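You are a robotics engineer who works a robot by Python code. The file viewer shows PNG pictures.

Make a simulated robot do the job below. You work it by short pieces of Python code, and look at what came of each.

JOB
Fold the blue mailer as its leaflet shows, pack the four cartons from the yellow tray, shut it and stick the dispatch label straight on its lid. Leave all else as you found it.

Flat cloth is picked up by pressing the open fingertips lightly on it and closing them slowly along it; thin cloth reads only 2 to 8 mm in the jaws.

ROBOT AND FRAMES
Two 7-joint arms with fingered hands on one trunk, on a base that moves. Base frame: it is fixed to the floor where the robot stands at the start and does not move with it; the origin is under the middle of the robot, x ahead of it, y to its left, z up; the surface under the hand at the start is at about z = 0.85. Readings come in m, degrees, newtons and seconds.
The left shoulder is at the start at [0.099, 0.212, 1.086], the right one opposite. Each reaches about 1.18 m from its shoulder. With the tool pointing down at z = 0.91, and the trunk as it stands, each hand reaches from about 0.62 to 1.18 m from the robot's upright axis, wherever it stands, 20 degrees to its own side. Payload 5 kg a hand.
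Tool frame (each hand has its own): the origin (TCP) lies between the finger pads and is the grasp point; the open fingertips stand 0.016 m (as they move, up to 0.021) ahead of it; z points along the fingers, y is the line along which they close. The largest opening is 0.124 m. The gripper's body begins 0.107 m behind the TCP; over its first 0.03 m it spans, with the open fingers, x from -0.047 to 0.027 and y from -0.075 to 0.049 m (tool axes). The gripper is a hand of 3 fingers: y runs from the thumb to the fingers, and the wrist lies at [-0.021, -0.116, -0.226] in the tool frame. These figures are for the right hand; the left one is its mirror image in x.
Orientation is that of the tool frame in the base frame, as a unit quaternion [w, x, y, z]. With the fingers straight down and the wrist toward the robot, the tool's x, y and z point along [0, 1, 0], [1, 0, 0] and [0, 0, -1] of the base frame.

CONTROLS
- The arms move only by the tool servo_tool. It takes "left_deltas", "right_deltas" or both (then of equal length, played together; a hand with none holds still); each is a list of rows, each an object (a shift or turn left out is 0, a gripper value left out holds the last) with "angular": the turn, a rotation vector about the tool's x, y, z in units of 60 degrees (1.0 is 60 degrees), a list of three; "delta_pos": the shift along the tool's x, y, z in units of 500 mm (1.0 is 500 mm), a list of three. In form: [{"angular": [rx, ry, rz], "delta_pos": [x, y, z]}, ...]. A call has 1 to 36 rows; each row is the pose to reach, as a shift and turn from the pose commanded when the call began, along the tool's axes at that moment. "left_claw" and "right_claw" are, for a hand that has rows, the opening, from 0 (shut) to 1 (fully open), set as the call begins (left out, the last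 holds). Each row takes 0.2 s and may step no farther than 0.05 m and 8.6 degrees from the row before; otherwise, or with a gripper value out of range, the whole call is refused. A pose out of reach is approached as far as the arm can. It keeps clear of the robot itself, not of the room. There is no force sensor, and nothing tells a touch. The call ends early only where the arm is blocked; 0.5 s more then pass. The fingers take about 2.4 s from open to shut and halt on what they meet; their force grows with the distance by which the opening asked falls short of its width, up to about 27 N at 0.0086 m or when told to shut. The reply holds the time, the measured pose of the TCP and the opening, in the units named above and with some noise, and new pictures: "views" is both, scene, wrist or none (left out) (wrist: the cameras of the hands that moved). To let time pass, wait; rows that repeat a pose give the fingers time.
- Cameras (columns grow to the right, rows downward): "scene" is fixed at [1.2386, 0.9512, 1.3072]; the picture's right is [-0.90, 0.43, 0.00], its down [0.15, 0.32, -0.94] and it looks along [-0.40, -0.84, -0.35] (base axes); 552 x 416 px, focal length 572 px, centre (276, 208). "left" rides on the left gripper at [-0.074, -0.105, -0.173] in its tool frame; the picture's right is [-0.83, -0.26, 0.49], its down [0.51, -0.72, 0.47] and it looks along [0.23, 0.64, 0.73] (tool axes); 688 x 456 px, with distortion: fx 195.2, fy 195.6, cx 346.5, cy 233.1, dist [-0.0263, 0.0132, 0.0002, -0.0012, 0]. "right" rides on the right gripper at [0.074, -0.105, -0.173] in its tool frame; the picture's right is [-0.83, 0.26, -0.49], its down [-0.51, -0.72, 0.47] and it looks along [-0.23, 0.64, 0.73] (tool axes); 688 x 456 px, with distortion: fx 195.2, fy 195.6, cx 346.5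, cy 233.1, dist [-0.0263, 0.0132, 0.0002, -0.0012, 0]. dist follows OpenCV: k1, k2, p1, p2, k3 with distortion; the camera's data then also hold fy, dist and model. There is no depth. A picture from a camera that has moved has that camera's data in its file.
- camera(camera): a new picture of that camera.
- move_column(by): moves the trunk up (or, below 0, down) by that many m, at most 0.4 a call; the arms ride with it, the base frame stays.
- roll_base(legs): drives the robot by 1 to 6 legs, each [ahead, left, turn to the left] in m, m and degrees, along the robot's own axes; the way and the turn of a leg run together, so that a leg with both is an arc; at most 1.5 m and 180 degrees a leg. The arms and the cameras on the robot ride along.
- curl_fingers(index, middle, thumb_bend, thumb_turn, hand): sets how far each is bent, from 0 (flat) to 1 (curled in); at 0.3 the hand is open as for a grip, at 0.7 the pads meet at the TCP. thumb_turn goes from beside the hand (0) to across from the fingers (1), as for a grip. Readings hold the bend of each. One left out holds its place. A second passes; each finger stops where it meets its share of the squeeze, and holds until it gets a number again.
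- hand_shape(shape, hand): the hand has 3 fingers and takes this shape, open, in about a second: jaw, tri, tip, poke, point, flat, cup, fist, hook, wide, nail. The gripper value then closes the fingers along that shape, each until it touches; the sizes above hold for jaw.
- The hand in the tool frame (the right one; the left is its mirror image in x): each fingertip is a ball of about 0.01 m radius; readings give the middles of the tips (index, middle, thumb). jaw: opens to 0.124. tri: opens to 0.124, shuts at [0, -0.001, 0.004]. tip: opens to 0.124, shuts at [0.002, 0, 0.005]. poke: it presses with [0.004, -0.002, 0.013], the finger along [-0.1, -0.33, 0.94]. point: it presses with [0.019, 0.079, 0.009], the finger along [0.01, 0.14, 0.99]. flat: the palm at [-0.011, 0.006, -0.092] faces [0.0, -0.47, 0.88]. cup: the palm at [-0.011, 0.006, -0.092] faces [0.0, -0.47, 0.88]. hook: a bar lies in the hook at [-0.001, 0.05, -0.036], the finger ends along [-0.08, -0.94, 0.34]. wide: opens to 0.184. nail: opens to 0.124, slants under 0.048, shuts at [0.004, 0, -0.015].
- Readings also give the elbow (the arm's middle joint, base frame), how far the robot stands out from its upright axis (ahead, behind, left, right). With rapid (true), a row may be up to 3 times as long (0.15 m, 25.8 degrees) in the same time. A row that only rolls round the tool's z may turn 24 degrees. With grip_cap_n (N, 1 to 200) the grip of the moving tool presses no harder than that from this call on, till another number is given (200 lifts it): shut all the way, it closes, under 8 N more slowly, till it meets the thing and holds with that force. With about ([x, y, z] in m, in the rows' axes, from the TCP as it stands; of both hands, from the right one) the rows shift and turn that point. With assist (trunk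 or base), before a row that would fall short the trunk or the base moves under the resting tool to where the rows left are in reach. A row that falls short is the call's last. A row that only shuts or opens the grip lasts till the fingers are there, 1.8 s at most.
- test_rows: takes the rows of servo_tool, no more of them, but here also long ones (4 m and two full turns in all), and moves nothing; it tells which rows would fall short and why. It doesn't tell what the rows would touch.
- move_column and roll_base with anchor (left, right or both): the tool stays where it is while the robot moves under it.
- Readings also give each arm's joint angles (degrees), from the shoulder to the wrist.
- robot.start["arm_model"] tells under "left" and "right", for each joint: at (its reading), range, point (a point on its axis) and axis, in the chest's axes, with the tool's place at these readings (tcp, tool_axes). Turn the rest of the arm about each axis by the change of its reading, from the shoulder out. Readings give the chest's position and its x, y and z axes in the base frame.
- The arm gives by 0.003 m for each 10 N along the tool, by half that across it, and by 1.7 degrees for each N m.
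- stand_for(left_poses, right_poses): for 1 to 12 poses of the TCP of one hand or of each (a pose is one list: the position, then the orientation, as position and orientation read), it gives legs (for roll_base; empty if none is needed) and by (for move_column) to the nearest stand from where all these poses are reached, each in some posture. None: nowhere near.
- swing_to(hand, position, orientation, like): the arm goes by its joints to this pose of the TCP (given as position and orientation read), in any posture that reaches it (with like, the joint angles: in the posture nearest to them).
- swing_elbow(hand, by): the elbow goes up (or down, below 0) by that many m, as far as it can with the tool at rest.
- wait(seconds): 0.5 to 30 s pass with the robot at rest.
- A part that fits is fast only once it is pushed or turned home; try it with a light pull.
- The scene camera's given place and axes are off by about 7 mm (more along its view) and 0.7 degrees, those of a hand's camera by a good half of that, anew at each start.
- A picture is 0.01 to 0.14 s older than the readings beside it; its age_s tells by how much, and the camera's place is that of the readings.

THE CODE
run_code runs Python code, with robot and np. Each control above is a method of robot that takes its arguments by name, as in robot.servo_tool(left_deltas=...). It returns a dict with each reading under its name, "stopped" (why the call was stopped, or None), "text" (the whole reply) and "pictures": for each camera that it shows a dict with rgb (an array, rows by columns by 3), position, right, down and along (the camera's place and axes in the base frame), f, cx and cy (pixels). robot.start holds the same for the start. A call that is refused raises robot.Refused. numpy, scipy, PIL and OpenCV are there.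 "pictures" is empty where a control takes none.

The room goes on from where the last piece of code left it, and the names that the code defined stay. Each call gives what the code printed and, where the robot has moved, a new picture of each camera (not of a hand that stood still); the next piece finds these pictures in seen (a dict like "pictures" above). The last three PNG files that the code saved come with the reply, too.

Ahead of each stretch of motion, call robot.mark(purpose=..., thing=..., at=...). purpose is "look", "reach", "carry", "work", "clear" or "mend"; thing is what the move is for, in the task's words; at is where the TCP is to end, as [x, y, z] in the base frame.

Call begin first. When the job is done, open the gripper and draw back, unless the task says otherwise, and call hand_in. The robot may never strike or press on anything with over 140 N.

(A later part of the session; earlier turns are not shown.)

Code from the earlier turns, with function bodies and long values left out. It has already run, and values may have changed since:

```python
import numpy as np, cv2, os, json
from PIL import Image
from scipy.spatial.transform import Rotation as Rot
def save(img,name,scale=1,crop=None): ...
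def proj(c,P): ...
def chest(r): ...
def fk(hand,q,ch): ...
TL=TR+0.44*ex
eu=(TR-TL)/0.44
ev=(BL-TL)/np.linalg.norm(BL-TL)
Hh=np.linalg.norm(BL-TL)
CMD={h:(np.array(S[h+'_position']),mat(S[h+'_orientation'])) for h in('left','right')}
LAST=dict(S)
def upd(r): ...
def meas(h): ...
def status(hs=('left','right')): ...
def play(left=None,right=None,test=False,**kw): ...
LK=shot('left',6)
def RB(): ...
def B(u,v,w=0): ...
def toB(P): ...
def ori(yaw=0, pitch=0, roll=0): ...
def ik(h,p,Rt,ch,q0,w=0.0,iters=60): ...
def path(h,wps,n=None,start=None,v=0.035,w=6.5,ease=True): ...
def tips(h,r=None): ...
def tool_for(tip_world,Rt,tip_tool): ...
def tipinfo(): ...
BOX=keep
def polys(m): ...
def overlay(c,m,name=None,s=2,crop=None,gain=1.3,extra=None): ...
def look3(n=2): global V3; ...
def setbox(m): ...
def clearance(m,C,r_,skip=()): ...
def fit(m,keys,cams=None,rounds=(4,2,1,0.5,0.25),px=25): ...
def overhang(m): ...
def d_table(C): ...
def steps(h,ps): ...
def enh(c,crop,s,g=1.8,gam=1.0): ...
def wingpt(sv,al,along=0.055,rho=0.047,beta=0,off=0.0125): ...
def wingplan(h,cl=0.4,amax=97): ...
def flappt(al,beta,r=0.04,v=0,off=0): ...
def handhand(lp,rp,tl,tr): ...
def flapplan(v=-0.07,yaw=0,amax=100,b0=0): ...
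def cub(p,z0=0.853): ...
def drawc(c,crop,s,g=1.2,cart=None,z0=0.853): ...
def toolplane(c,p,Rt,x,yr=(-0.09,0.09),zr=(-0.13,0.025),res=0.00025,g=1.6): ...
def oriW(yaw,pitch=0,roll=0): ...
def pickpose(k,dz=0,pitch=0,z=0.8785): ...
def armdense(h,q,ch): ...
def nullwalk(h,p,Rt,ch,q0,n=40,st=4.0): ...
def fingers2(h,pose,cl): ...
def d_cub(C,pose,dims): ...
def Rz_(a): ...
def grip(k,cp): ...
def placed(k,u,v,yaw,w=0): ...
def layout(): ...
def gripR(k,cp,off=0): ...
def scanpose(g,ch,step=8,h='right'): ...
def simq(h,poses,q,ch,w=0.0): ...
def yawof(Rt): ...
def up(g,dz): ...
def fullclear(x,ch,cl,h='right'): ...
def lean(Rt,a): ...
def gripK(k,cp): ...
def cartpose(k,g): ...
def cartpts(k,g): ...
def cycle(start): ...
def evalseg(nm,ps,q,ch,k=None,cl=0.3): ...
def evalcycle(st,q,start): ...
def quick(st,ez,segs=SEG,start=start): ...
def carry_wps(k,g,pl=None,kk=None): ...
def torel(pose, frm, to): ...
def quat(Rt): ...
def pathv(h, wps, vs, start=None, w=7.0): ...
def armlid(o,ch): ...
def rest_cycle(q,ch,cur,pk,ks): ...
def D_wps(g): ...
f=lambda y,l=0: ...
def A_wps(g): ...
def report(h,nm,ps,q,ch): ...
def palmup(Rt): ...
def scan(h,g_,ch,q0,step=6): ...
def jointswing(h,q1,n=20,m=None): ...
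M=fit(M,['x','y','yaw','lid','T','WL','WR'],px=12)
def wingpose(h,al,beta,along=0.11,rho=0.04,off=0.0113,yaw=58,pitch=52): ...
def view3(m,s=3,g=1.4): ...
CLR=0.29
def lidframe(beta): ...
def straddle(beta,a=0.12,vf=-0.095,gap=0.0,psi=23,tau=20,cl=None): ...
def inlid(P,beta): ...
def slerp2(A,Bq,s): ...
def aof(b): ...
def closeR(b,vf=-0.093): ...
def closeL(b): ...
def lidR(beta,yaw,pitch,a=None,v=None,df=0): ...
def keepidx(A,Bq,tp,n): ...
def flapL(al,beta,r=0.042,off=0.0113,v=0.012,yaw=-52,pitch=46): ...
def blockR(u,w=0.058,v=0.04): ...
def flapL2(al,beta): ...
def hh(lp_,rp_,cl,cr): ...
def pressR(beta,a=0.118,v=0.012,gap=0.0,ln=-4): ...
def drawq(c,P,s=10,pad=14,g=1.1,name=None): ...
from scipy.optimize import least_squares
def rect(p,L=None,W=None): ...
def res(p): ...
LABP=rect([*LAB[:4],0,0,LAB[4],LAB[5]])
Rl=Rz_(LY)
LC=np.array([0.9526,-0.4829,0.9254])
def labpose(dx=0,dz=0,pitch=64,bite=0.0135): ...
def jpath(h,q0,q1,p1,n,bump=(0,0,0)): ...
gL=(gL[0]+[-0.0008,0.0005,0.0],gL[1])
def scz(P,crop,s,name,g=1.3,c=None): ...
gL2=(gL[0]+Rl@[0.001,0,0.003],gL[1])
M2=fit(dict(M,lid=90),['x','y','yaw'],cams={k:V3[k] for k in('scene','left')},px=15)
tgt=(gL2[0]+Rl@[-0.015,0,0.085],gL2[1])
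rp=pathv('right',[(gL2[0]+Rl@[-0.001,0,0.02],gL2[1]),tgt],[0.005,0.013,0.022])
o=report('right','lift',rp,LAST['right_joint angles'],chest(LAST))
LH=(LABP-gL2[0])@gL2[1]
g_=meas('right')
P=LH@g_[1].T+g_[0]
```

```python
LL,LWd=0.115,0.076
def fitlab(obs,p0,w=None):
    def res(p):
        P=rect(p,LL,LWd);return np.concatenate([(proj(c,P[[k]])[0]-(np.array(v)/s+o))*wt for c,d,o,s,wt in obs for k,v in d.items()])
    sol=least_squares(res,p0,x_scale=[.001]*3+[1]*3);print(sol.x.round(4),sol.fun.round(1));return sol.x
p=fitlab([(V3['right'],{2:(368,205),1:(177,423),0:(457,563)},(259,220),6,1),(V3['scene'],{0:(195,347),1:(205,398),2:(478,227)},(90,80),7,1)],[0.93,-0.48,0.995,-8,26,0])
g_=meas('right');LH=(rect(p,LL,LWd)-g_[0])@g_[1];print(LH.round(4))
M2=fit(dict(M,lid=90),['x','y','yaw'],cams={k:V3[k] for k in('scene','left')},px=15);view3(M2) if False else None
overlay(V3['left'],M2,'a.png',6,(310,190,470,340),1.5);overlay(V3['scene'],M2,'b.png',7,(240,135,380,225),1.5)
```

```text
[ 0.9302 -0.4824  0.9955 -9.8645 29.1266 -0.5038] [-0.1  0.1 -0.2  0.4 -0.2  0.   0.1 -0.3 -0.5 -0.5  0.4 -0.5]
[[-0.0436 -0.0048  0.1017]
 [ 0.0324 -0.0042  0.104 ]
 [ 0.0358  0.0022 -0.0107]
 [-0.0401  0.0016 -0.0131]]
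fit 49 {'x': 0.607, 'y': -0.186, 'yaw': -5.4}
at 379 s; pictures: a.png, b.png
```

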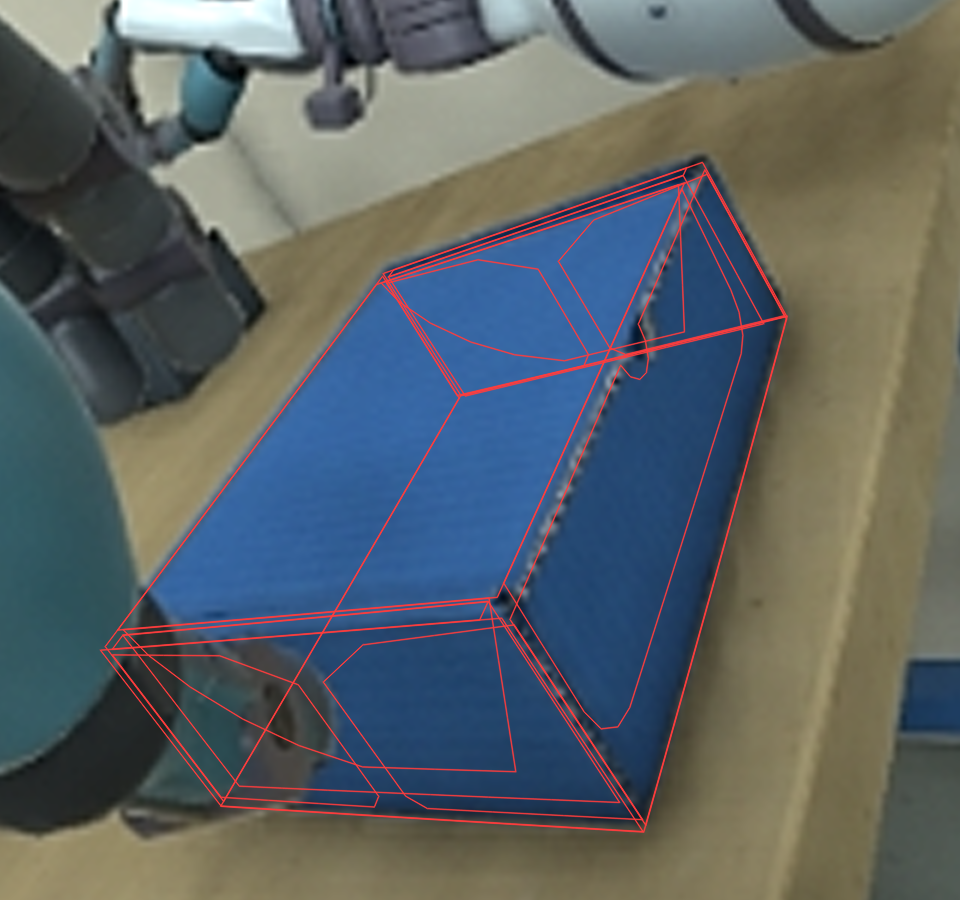

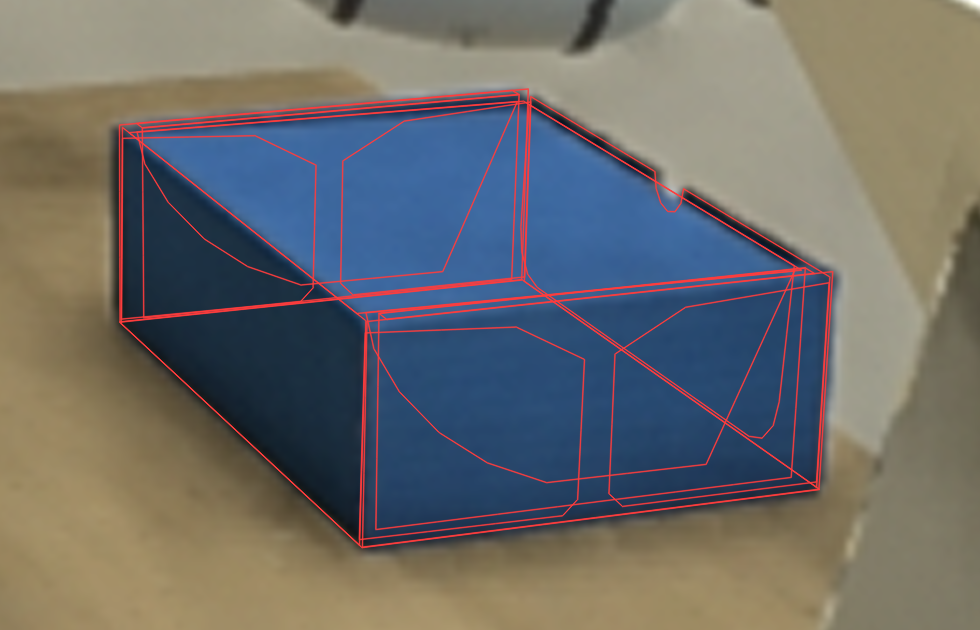

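```python
M.update(x=0.607,y=-0.1865,yaw=-5.3);setbox(M)
print(TL,eu,ev,Hh)
def board(c,a0,a1,b0,b1,res=0.0003):
    A,Bq=np.meshgrid(np.arange(a0,a1,res),np.arange(b0,b1,res));P=TL+A.ravel()[:,None]*eu+Bq.ravel()[:,None]*ev
    uv=proj(c,P).astype(np.float32);return cv2.remap(c['rgb'],uv[:,0].reshape(A.shape),uv[:,1].reshape(A.shape),cv2.INTER_CUBIC)
Image.fromarray(board(LK,-0.01,0.45,-0.01,Hh+0.01,0.0004)).save('a.png')
```

```text
[0.79969438 0.60214796 1.1166    ] [-0.13203268 -0.99124536  0.        ] [-0.48054691  0.06400827 -0.87462998] 0.29909791039056094
at 379 s; pictures: a.png
```

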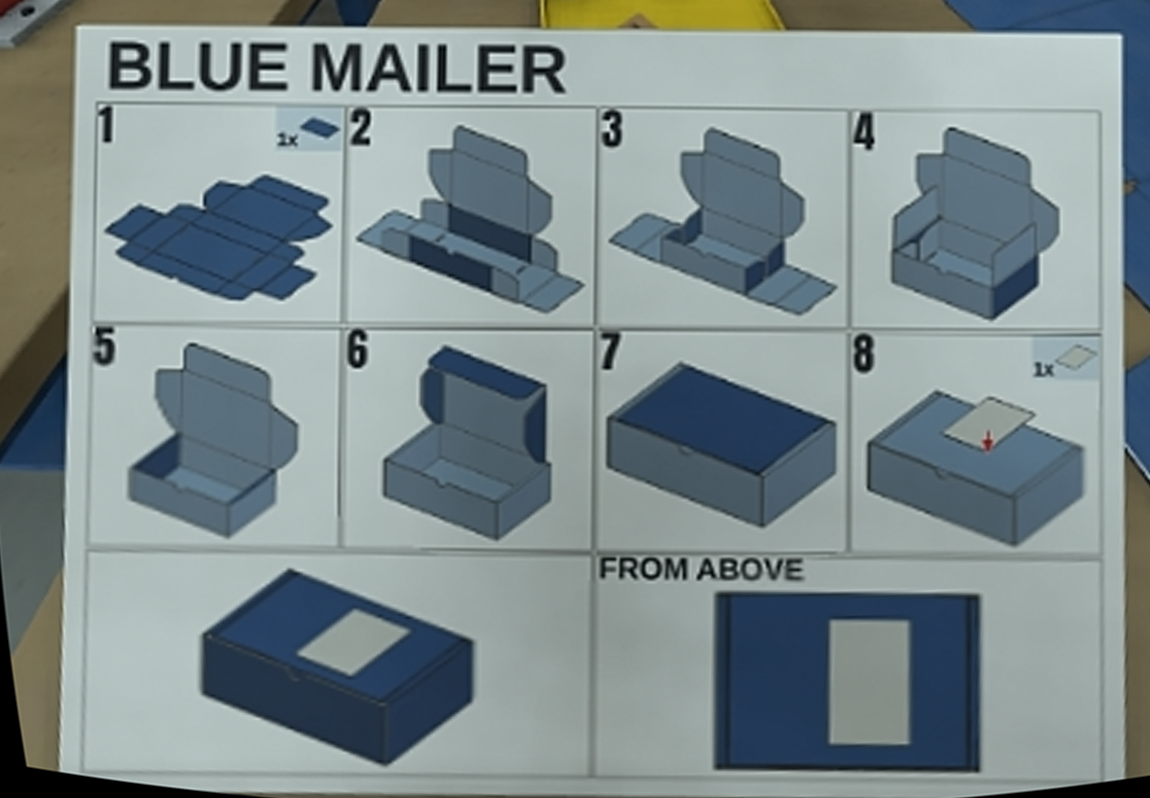

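```python
ch=chest(LAST)
def labframe(P):
    c=P.mean(0);ex=(P[0]+P[1]-P[2]-P[3]);ex/=np.linalg.norm(ex);ey=(P[1]+P[2]-P[0]-P[3]);ey-=ex*(ex@ey);ey/=np.linalg.norm(ey)
    return (P[0]+P[1])/2,np.c_[ex,ey,np.cross(ex,ey)]
def placeR(th=20,dz=0.0,du=0.0,dv=0.0,dyaw=0):
    f,Rf=labframe(LH);Rw=RB()@Rot.from_euler('ZY',[dyaw,th],degrees=True).as_matrix();Rt=Rw@Rf.T
    return (B(0.0575+du,-0.0205+dv,0.0748+dz)-Rt@f,Rt)
gp=placeR(20);print(toB(gp[0]),yawof(gp[1]))
preP=placeR(24,0.05)
Wk=nullwalk('right',*preP,ch,np.array([5,41,-36,115,89,49,-65.]),n=60)
def jointswing2(q1,n=30):
    q0=np.array(LAST['right_joint angles'],float);res=[]
    for s in np.linspace(0,1,n):
        q=q0+(q1-q0)*s;p,Rt,pts,ax=fk('right',q,ch);C,r_,_=armdense('right',q,ch);C2,r2=fingers2('right',(p,Rt),0);P=LH@Rt.T+p;C=np.r_[C,C2,P];r_=np.r_[r_,r2,[0]*4]
        res.append((p,clearance(M,C,r_,('base',))[0],((C[:,1]+0.787+0.125*C[:,0])-r_).min(),(d_table(C)-r_).min(),P[:,2].min(),np.degrees(np.arcsin(Rt[2,0]))))
    print('   box %.3f wall %.3f table %.3f lablow %.3f'%tuple(min(x[i] for x in res) for i in(1,2,3,4)),'roll',round(max(abs(x[5]) for x in res)),[x[0].round(2).tolist() for x in res[::5]])
for q in Wk[::4]:
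    if q[4]>30 and q[5]>0 and q[1]<56: print(q.round(),fk('right',q,ch)[2][3].round(2));jointswing2(q)
```

```text
[-0.03979357 -0.01800374  0.10888065] -3.877115835619224
[  -5.    4.   -0.  121.  161.    0. -156.] [-0.12 -0.18  0.9 ]
   box -0.004 wall 0.352 table 0.042 lablow 0.948 roll 3 [[0.89, -0.47, 1.02], [0.85, -0.43, 1.0], [0.8, -0.38, 0.99], [0.74, -0.33, 0.99], [0.68, -0.28, 0.99], [0.62, -0.24, 1.0]]
[  -5.    4.   -0.  121.  149.    0. -145.] [-0.12 -0.18  0.9 ]
   box -0.004 wall 0.352 table 0.042 lablow 0.944 roll 4 [[0.89, -0.47, 1.02], [0.85, -0.43, 1.0], [0.8, -0.38, 0.99], [0.74, -0.33, 0.99], [0.68, -0.28, 0.99], [0.62, -0.23, 1.0]]
[  -5.    4.   -1.  121.  138.    0. -133.] [-0.12 -0.18  0.9 ]
   box -0.004 wall 0.352 table 0.042 lablow 0.940 roll 4 [[0.89, -0.47, 1.02], [0.85, -0.43, 1.0], [0.8, -0.38, 0.99], [0.74, -0.33, 0.99], [0.68, -0.28, 0.99], [0.62, -0.23, 1.0]]
[  -5.    5.   -1.  121.  127.    0. -122.] [-0.12 -0.18  0.9 ]
   box -0.004 wall 0.352 table 0.042 lablow 0.936 roll 4 [[0.89, -0.47, 1.02], [0.85, -0.43, 1.0], [0.8, -0.38, 0.99], [0.74, -0.33, 0.98], [0.68, -0.28, 0.99], [0.62, -0.23, 1.0]]
[  -5.    5.   -1.  121.  115.    1. -111.] [-0.12 -0.18  0.9 ]
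   box -0.004 wall 0.352 table 0.042 lablow 0.932 roll 4 [[0.89, -0.47, 1.02], [0.85, -0.43, 1.0], [0.8, -0.38, 0.98], [0.74, -0.33, 0.98], [0.68, -0.28, 0.98], [0.62, -0.23, 1.0]]
[ -5.   5.  -1. 121. 104.   1. -99.] [-0.12 -0.18  0.9 ]
   box -0.003 wall 0.352 table 0.042 lablow 0.928 roll 4 [[0.89, -0.47, 1.02], [0.85, -0.43, 1.0], [0.8, -0.38, 0.98], [0.74, -0.33, 0.98], [0.68, -0.28, 0.98], [0.62, -0.23, 1.0]]
[ -5.   8.  -3. 121.  95.   4. -88.] [-0.12 -0.2   0.9 ]
   box 0.000 wall 0.352 table 0.043 lablow 0.925 roll 4 [[0.89, -0.47, 1.02], [0.85, -0.43, 0.99], [0.8, -0.38, 0.98], [0.74, -0.33, 0.97], [0.68, -0.28, 0.98], [0.62, -0.23, 1.0]]
[ -4.  17.  -9. 121.  94.  13. -83.] [-0.12 -0.28  0.91]
   box 0.010 wall 0.352 table 0.049 lablow 0.933 roll 6 [[0.89, -0.47, 1.02], [0.85, -0.44, 1.0], [0.8, -0.4, 0.99], [0.75, -0.35, 0.98], [0.69, -0.3, 0.99], [0.62, -0.24, 1.0]]
[ -2.  26. -16. 121.  96.  24. -80.] [-0.1  -0.35  0.94]
   box 0.020 wall 0.352 table 0.057 lablow 0.948 roll 7 [[0.89, -0.47, 1.02], [0.85, -0.46, 1.01], [0.8, -0.42, 1.0], [0.75, -0.37, 1.0], [0.69, -0.31, 1.0], [0.63, -0.25, 1.01]]
[  2.  35. -24. 121.  99.  33. -78.] [-0.08 -0.41  0.97]
   box 0.032 wall 0.300 table 0.068 lablow 0.967 roll 9 [[0.89, -0.47, 1.02], [0.85, -0.47, 1.02], [0.81, -0.43, 1.02], [0.76, -0.38, 1.02], [0.7, -0.32, 1.02], [0.63, -0.25, 1.01]]
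[  7.  42. -32. 121. 101.  42. -75.] [-0.05 -0.46  1.  ]
   box 0.042 wall 0.253 table 0.074 lablow 0.967 roll 10 [[0.89, -0.47, 1.02], [0.86, -0.47, 1.03], [0.82, -0.44, 1.04], [0.77, -0.39, 1.04], [0.71, -0.32, 1.04], [0.64, -0.25, 1.03]]
[ 14.  48. -42. 121. 104.  50. -73.] [-0.02 -0.5   1.04]
   box 0.049 wall 0.219 table 0.074 lablow 0.967 roll 10 [[0.89, -0.47, 1.02], [0.86, -0.47, 1.05], [0.83, -0.44, 1.07], [0.79, -0.38, 1.07], [0.73, -0.31, 1.06], [0.64, -0.24, 1.04]]
[ 21.  53. -53. 121. 106.  58. -70.] [ 0.02 -0.52  1.07]
   box 0.049 wall 0.196 table 0.074 lablow 0.967 roll 10 [[0.89, -0.47, 1.02], [0.87, -0.47, 1.07], [0.85, -0.42, 1.1], [0.8, -0.36, 1.1], [0.74, -0.29, 1.08], [0.65, -0.23, 1.05]]
[  77.   55. -120.  121.  119.   89.  -57.] [ 0.2  -0.55  1.24]
   box 0.049 wall 0.189 table 0.074 lablow 0.967 roll 10 [[0.89, -0.47, 1.02], [0.93, -0.37, 1.18], [0.92, -0.24, 1.26], [0.86, -0.13, 1.25], [0.78, -0.1, 1.17], [0.67, -0.13, 1.08]]
[  86.   52. -131.  121.  122.   95.  -53.] [ 0.23 -0.54  1.27]
   box 0.049 wall 0.207 table 0.074 lablow 0.967 roll 8 [[0.89, -0.47, 1.02], [0.94, -0.34, 1.2], [0.93, -0.19, 1.28], [0.86, -0.08, 1.26], [0.78, -0.05, 1.18], [0.67, -0.11, 1.08]]
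[  93.   46. -141.  121.  127.  101.  -49.] [ 0.27 -0.52  1.3 ]
   box 0.049 wall 0.234 table 0.074 lablow 0.967 roll 6 [[0.89, -0.47, 1.02], [0.95, -0.32, 1.21], [0.93, -0.14, 1.3], [0.86, -0.03, 1.27], [0.77, -0.01, 1.18], [0.67, -0.09, 1.07]]
at 379 s; pictures: none, as the robot has not moved
```

```python
preP=placeR(24,0.065);qT=ik('right',*preP,ch,[12,46,-39,121,103,47,-74],0,50)[0];print(qT.round(),fk('right',qT,ch)[2][3].round(2));jointswing2(qT)
r=robot.swing_to(hand='right',position=preP[0].tolist(),orientation=quat(preP[1]),like=[float(x) for x in qT]);upd(r);CMD['right']=preP
status();print(LAST['right_fingertips'])
look3(4)
g_=meas('right');P=LH@g_[1].T+g_[0]
drawq(V3['right'],P,10,30,1.3,'a.png');drawq(V3['left'],P,10,30,1.3,'b.png');drawq(V3['scene'],P,12,20,1.2,'c.png')
```

```text
[ 11.  47. -38. 123. 105.  48. -75.] [-0.03 -0.49  1.03]
   box 0.054 wall 0.226 table 0.074 lablow 0.967 roll 10 [[0.89, -0.47, 1.02], [0.86, -0.47, 1.05], [0.83, -0.44, 1.07], [0.78, -0.38, 1.08], [0.72, -0.31, 1.07], [0.64, -0.25, 1.05]]
t 382.2 stopped None
left [0.5372 0.0042 1.0119] err mm [ 1.8  0.7 -0.1] deg [-0.2  0.1 -0. ] gap 0.0576 q [26.4, 40.8, -34.0, 122.3, 63.3, -35.7, -17.6] elbow [0.185, 0.5486, 1.0179] bend [0.51, 0.51, 0.51, 1.0]
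right [ 0.5679 -0.2018  1.0327] err mm [-0.4 -0.8  0.1] deg [0.  0.3 0.3] gap 0.0025 q [10.6, 46.3, -36.9, 122.8, 105.2, 46.6, -76.0] elbow [-0.0297, -0.4845, 1.0244] bend [0.71, 0.71, 0.71, 1.0]
[[0.0076, 0.0084, 0.0045], [-0.0157, 0.0083, 0.0035], [0.0005, -0.0088, 0.0014]]
[260 223] 6
[312 160] 8
[254  89] 10
at 382 s; pictures: scene, right, a.png, b.png, c.png
```

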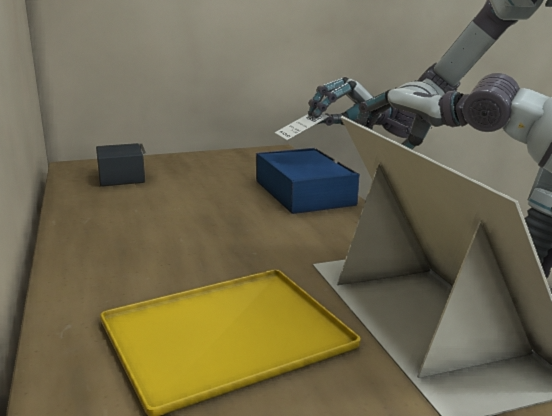

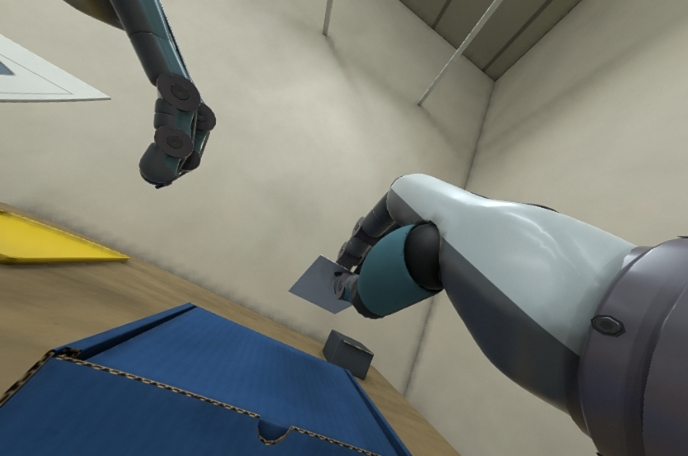

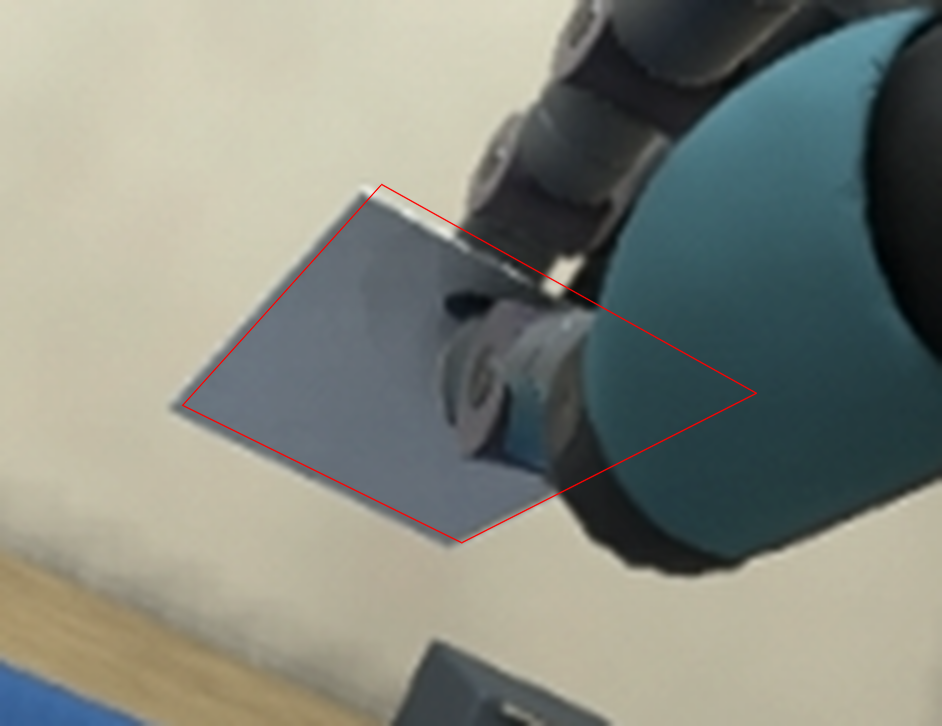

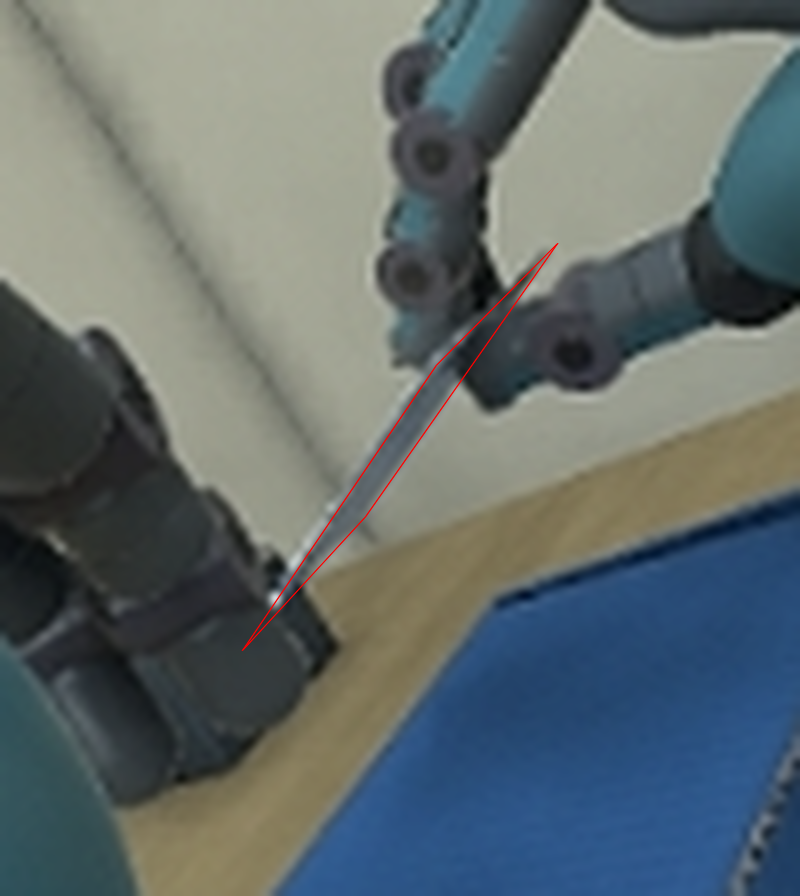

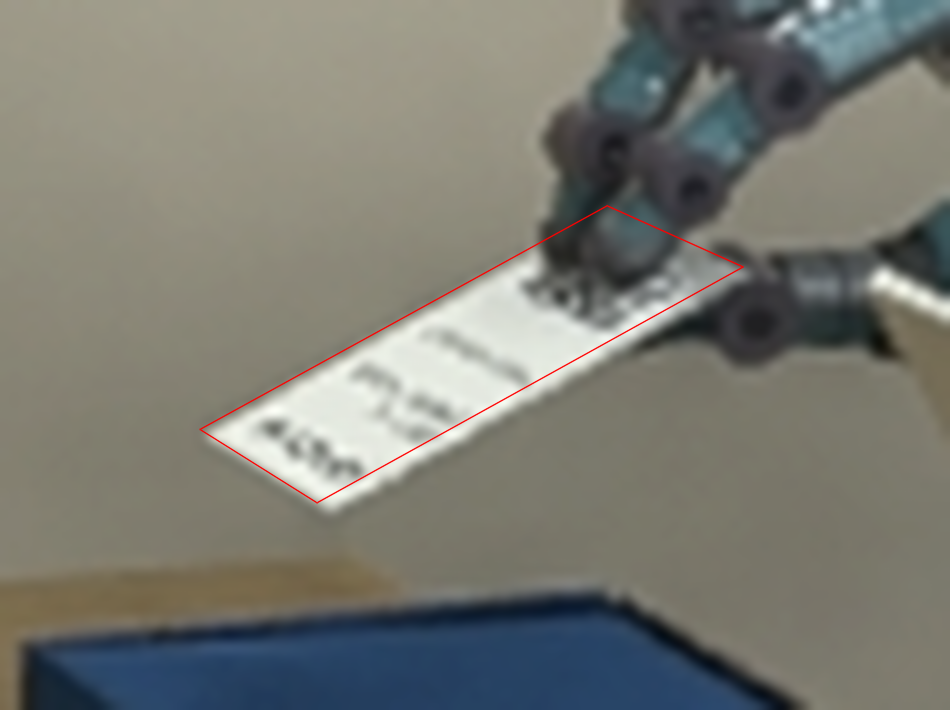

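```python
ch=chest(LAST);tT=np.array([0,-0.0404,0.0038]);Rpin=ori(-68,20)
def pinL(u=0.0525,v=-0.0205,w=0.087,Rt=None): return tool_for(B(u,v,w),Rpin if Rt is None else Rt,tT)
hov=pinL(0.062,0.02,0.135)
rp=path('right',[placeR(21,0.010)],n=8);lp=path('left',[(B(-0.01,0.11,0.17),ori(-63,28)),hov],n=8)
o=report('right','down',rp+[placeR(20,0)],LAST['right_joint angles'],ch);print([clearance(M,*fingers2('right',p,0),('base',)) for p in rp[-1:]+[placeR(20,0)]])
o=report('left','hover',lp+path('left',[pinL()],start=hov),LAST['left_joint angles'],ch);hh(lp+[pinL()],rp+[placeR(20,0)],0.46,0);steps('left',lp)
r=play(lp,rp);status()
look3(4)
g_=meas('right');P=LH@g_[1].T+g_[0]
def both_ov(c,P,name,s,g=1.3):
    Pb=np.concatenate(list(polys(M).values()));uv=proj(c,np.r_[Pb,P]);lo=np.maximum(uv.min(0)-15,0).astype(int);hi=np.minimum(uv.max(0)+15,c['rgb'].shape[1::-1]).astype(int)
    s=int(min(s,1300/max(hi-lo)));im=np.ascontiguousarray(enh(c,(*lo,*hi),s,g))
    top=np.array([B(a*0.0815,b*0.1208,0.0745) for a,b in((1,1),(1,-1),(-1,-1),(-1,1))]);tg=np.array([B(a*0.0575,-0.0205+b*0.038,0.0745) for a,b in((1,1),(1,-1),(-1,-1),(-1,1))])
    for Q,col in((P,(255,0,0)),(top,(255,255,0)),(tg,(0,255,0))):
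        D=np.concatenate([np.linspace(a,b,12) for a,b in zip(Q,np.roll(Q,-1,0))]);q=(proj(c,D)-lo)*s-0.5
        if np.abs(q).max()<1e4: cv2.polylines(im,[(q*16).astype(np.int32)],False,col,1,cv2.LINE_AA,4)
    Image.fromarray(im).save(name);print(name,lo,s)
both_ov(V3['left'],P,'a.png',5);both_ov(V3['scene'],P,'b.png',9);both_ov(V3['right'],P,'c.png',4)
```

```text
right down 9 mg 22 err 0.0 easel 0.36 wall 0.231 table 0.091 [ 10.  43. -41. 112.  87.  50. -60.] [-0.03 -0.46  1.  ] dq 3.0
[(0.017, 'lid', 13), (0.005, 'lid', 13)]
  left hover 10 mg 24 err 0.0 easel 0.11 wall 0.601 table 0.163 [ 54.  10. -51.  82.  59. -50. -22.] [0.37 0.28 1.05] dq 6.0
hh [(0.118, 10, 11), (0.096, 10, 10), (0.073, 10, 10), (0.058, 10, 10), (0.059, 9, 10), (0.074, 9, 10), (0.075, 21, 9), (0.078, 21, 9), (0.055, 23, 9)]
steps [(0.023, 1.8), (0.029, 2.3), (0.036, 3.0), (0.042, 3.0), (0.042, 2.7), (0.037, 2.3), (0.029, 1.8), (0.023, 1.4)]
t 384.3 stopped None
left [ 0.6814 -0.208   1.0048] err mm [ 0.3 -0.6  0.4] deg [-0.2  0.1 -0. ] gap 0.0576 q [56.4, 13.2, -49.0, 85.7, 62.5, -54.1, -21.5] elbow [0.3812, 0.3108, 1.0659] bend [0.51, 0.51, 0.51, 1.0]
right [ 0.5657 -0.2012  0.9734] err mm [-0.6 -0.4  0.8] deg [-0.1  0.3 -0.1] gap 0.0004 q [9.1, 43.4, -39.3, 114.5, 90.5, 48.5, -63.6] elbow [-0.0386, -0.4639, 1.0068] bend [0.71, 0.71, 0.71, 1.0]
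a.png [334 209] 3
b.png [241 118] 9
c.png [  0 226] 2
at 384 s; pictures: scene, right, left, a.png, b.png, c.png
```

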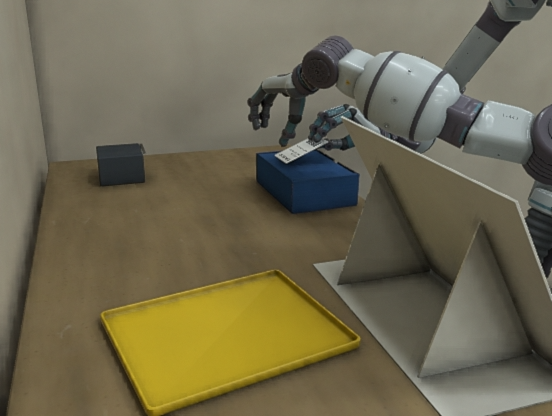

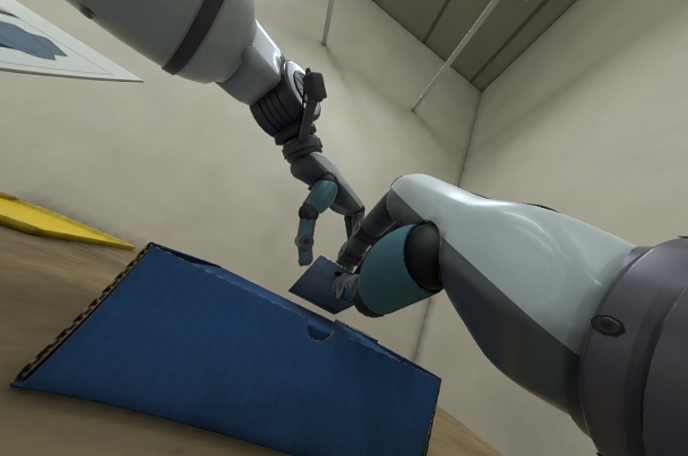

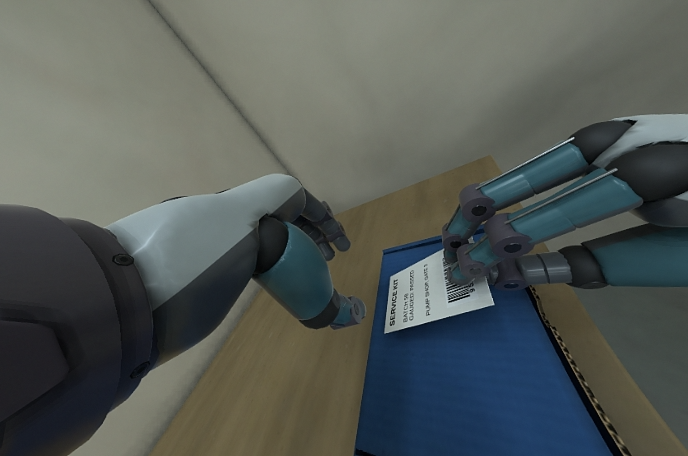

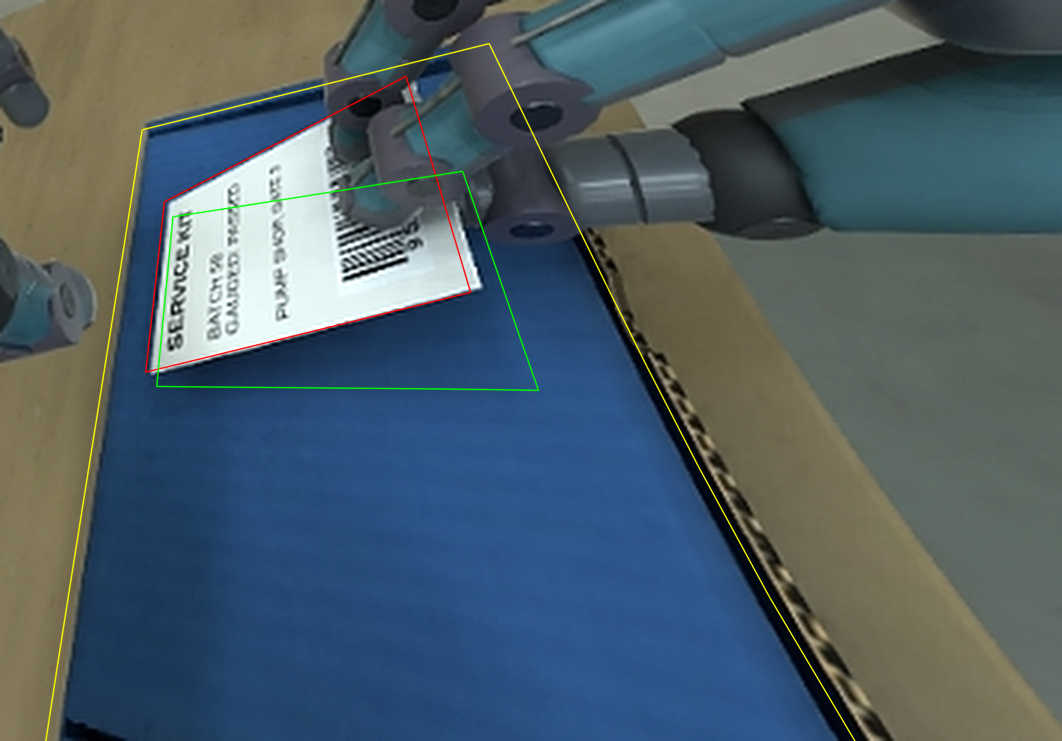

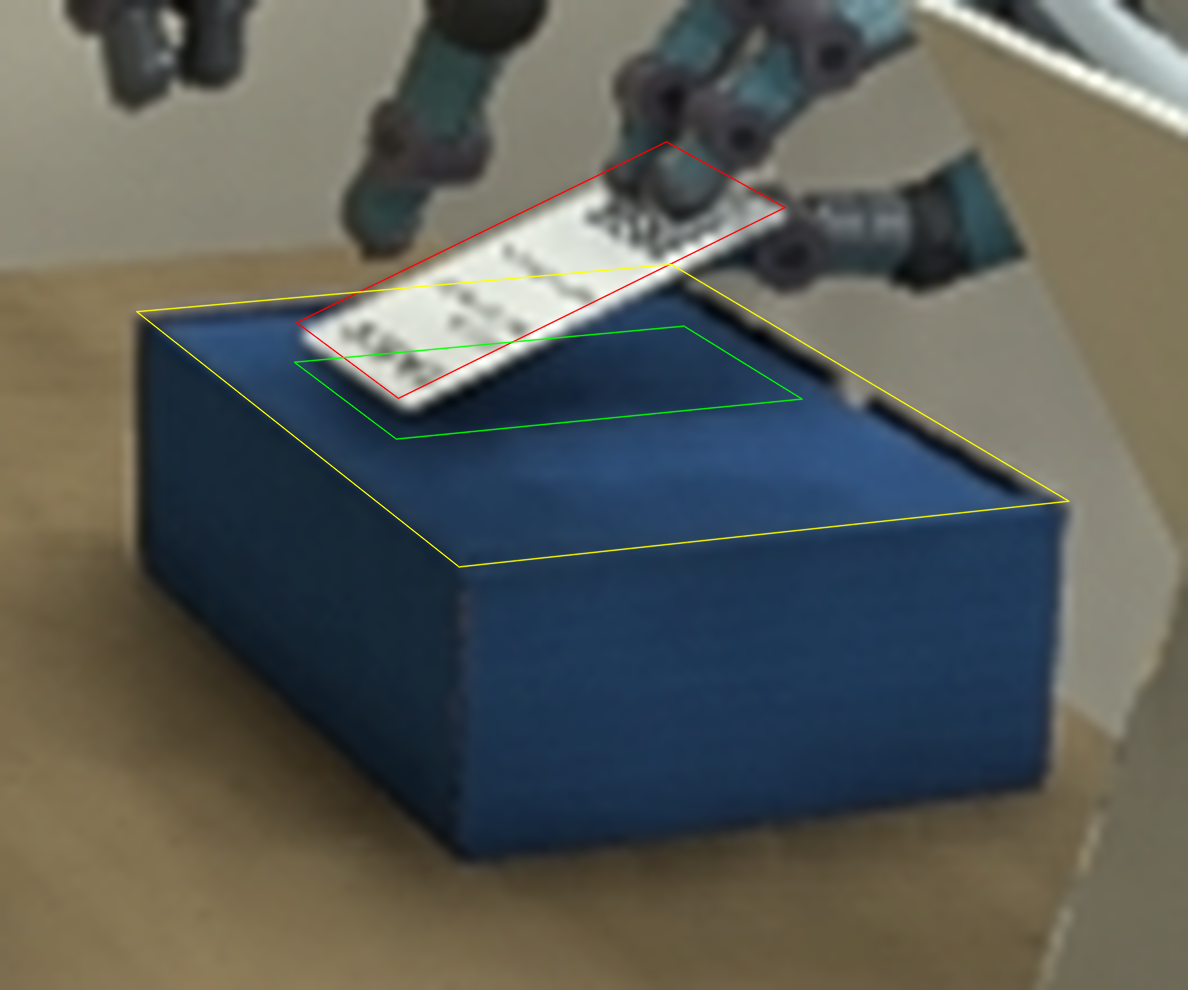

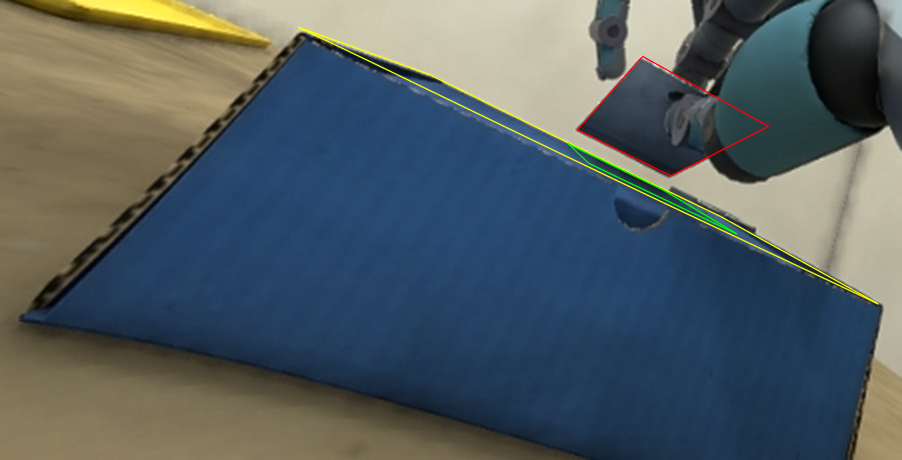

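```python
def topview(c,w,res=0.00025,g=1.5,ur=(-0.1,0.1),vr=(-0.14,0.14)):
    U,Vv=np.meshgrid(np.arange(ur[1],ur[0],-res),np.arange(vr[1],vr[0],-res),indexing='ij')
    Pw=BOX['o']+np.c_[U.ravel(),Vv.ravel(),np.full(U.size,w)]@RB().T;uv=(proj(c,Pw)-0.5).astype(np.float32)
    im=cv2.remap(c['rgb'],uv[:,0].reshape(U.shape),uv[:,1].reshape(U.shape),cv2.INTER_CUBIC);im=np.ascontiguousarray(np.clip(im*g,0,255).astype(np.uint8))
    f=lambda u,v:(int(round((vr[1]-v)/res)),int(round((ur[1]-u)/res)))
    cv2.rectangle(im,f(0.0815,0.1208),f(-0.0815,-0.1208),(255,255,0),1);cv2.rectangle(im,f(0.0575,0.0175),f(-0.0575,-0.0585),(0,255,0),1)
    return im
Image.fromarray(topview(V3['left'],0.074)).save('a.png')
save(enh(V3['left'],(375,255,505,345),9,1.0),'b.png')
```

```text
at 384 s; pictures: a.png, b.png
```

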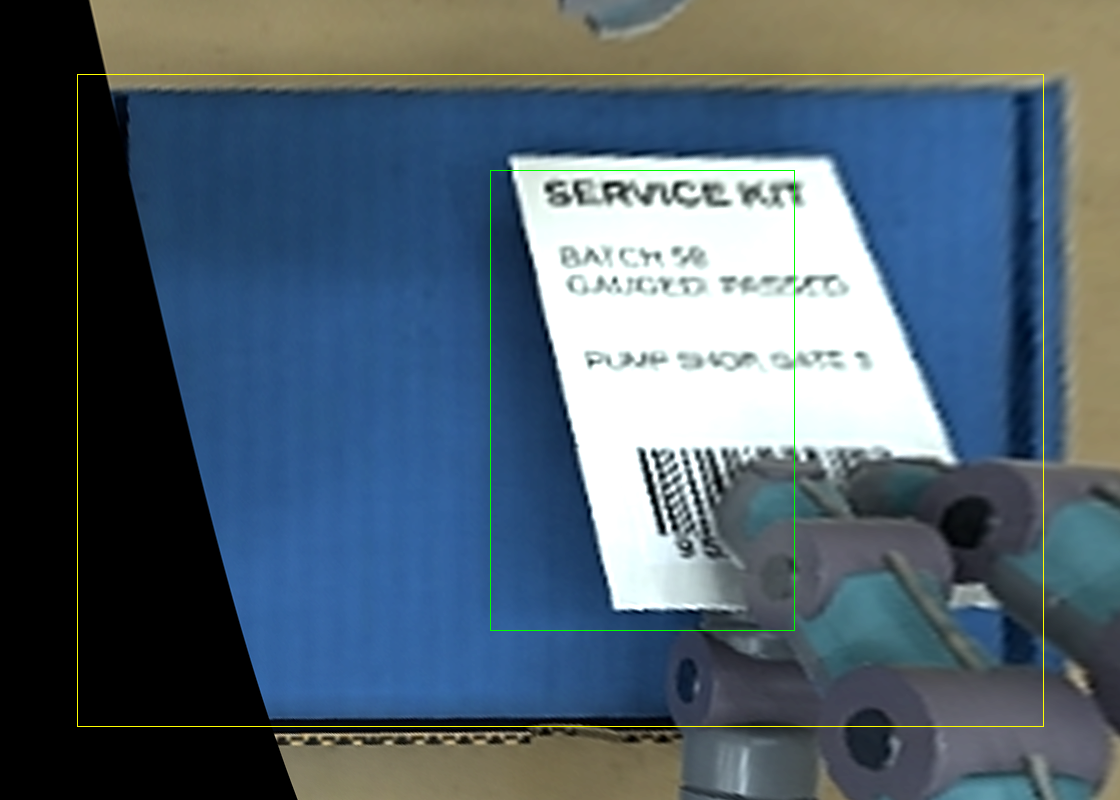

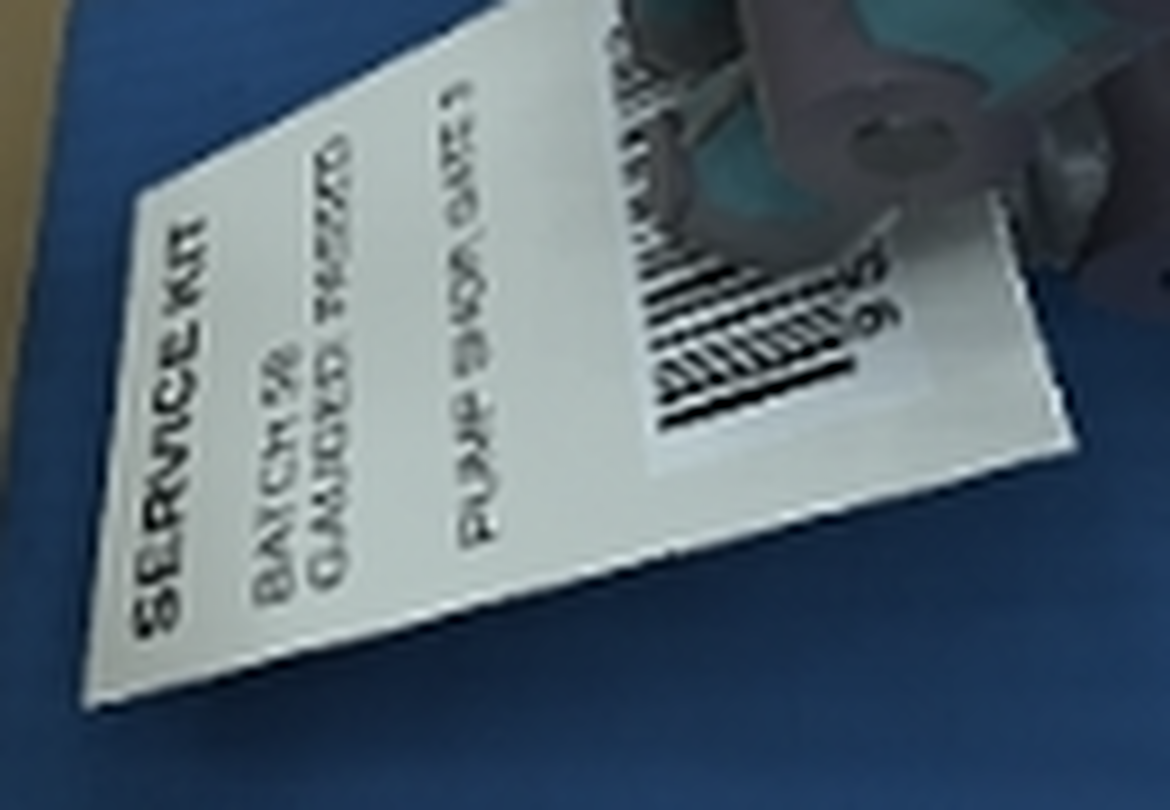

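```python
gP=placeR(21,-0.002,-0.002,-0.003,0.4)
rp=[slerp2(CMD['right'],gP,s) for s in(0.35,0.7,0.92,1.0)]
rp[0]=(rp[0][0]+(gP[0]-rp[0][0])*[0.6,0.6,0],rp[0][1]);rp[1]=(rp[1][0]+(gP[0]-rp[1][0])*[1,1,0],rp[1][1])
lp=pathv('left',[pinL(0.051,-0.018,0.108),pinL(0.048,-0.0225,0.093),pinL(0.048,-0.0225,0.0845)],[0.012,0.016,0.007,0.003]);print(len(lp))
robot.mark(purpose='work',thing='stick the dispatch label on the lid',at=gP[0].tolist())
r=play(lp,rp);status();tipinfo()
look3(4)
g_=meas('right');P=LH@g_[1].T+g_[0]
Image.fromarray(topview(V3['left'],0.074)).save('a.png');both_ov(V3['scene'],P,'b.png',9);save(enh(V3['right'],(250,220,420,360),6,1.6),'c.png')
```

```text
7
t 386.9 stopped None
left [ 0.664  -0.2498  0.9582] err mm [ 0.7 -1.3  4.3] deg [ 0.3 -0.1 -0.2] gap 0.0556 q [54.3, 9.6, -51.5, 82.6, 58.7, -50.6, -21.6] elbow [0.3726, 0.2851, 1.048] bend [0.51, 0.51, 0.51, 1.0]
right [ 0.565  -0.204   0.9605] err mm [ 1.   0.3 -0.1] deg [-0.2 -0.1 -0.1] gap 0.0004 q [9.6, 44.2, -40.5, 113.0, 88.4, 49.4, -60.7] elbow [-0.0361, -0.4698, 1.0119] bend [0.71, 0.71, 0.71, 1.0]
left tool [[-0.009, 0.0391, 0.0051], [0.0145, 0.0388, 0.0043], [0.0015, -0.0368, 0.0041]] box [[68.5, -96.9, 114.5], [90.1, -87.7, 115.3], [51.7, -26.3, 89.9]]
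right tool [[0.0074, 0.0066, 0.0034], [-0.0151, 0.0063, 0.0042], [-0.0009, -0.0092, 0.0021]] box [[-35.2, -13.7, 113.7], [-33.7, -36.2, 113.3], [-41.0, -22.2, 99.1]]
b.png [241 123] 9
at 387 s; pictures: scene, right, left, a.png, b.png, c.png
```

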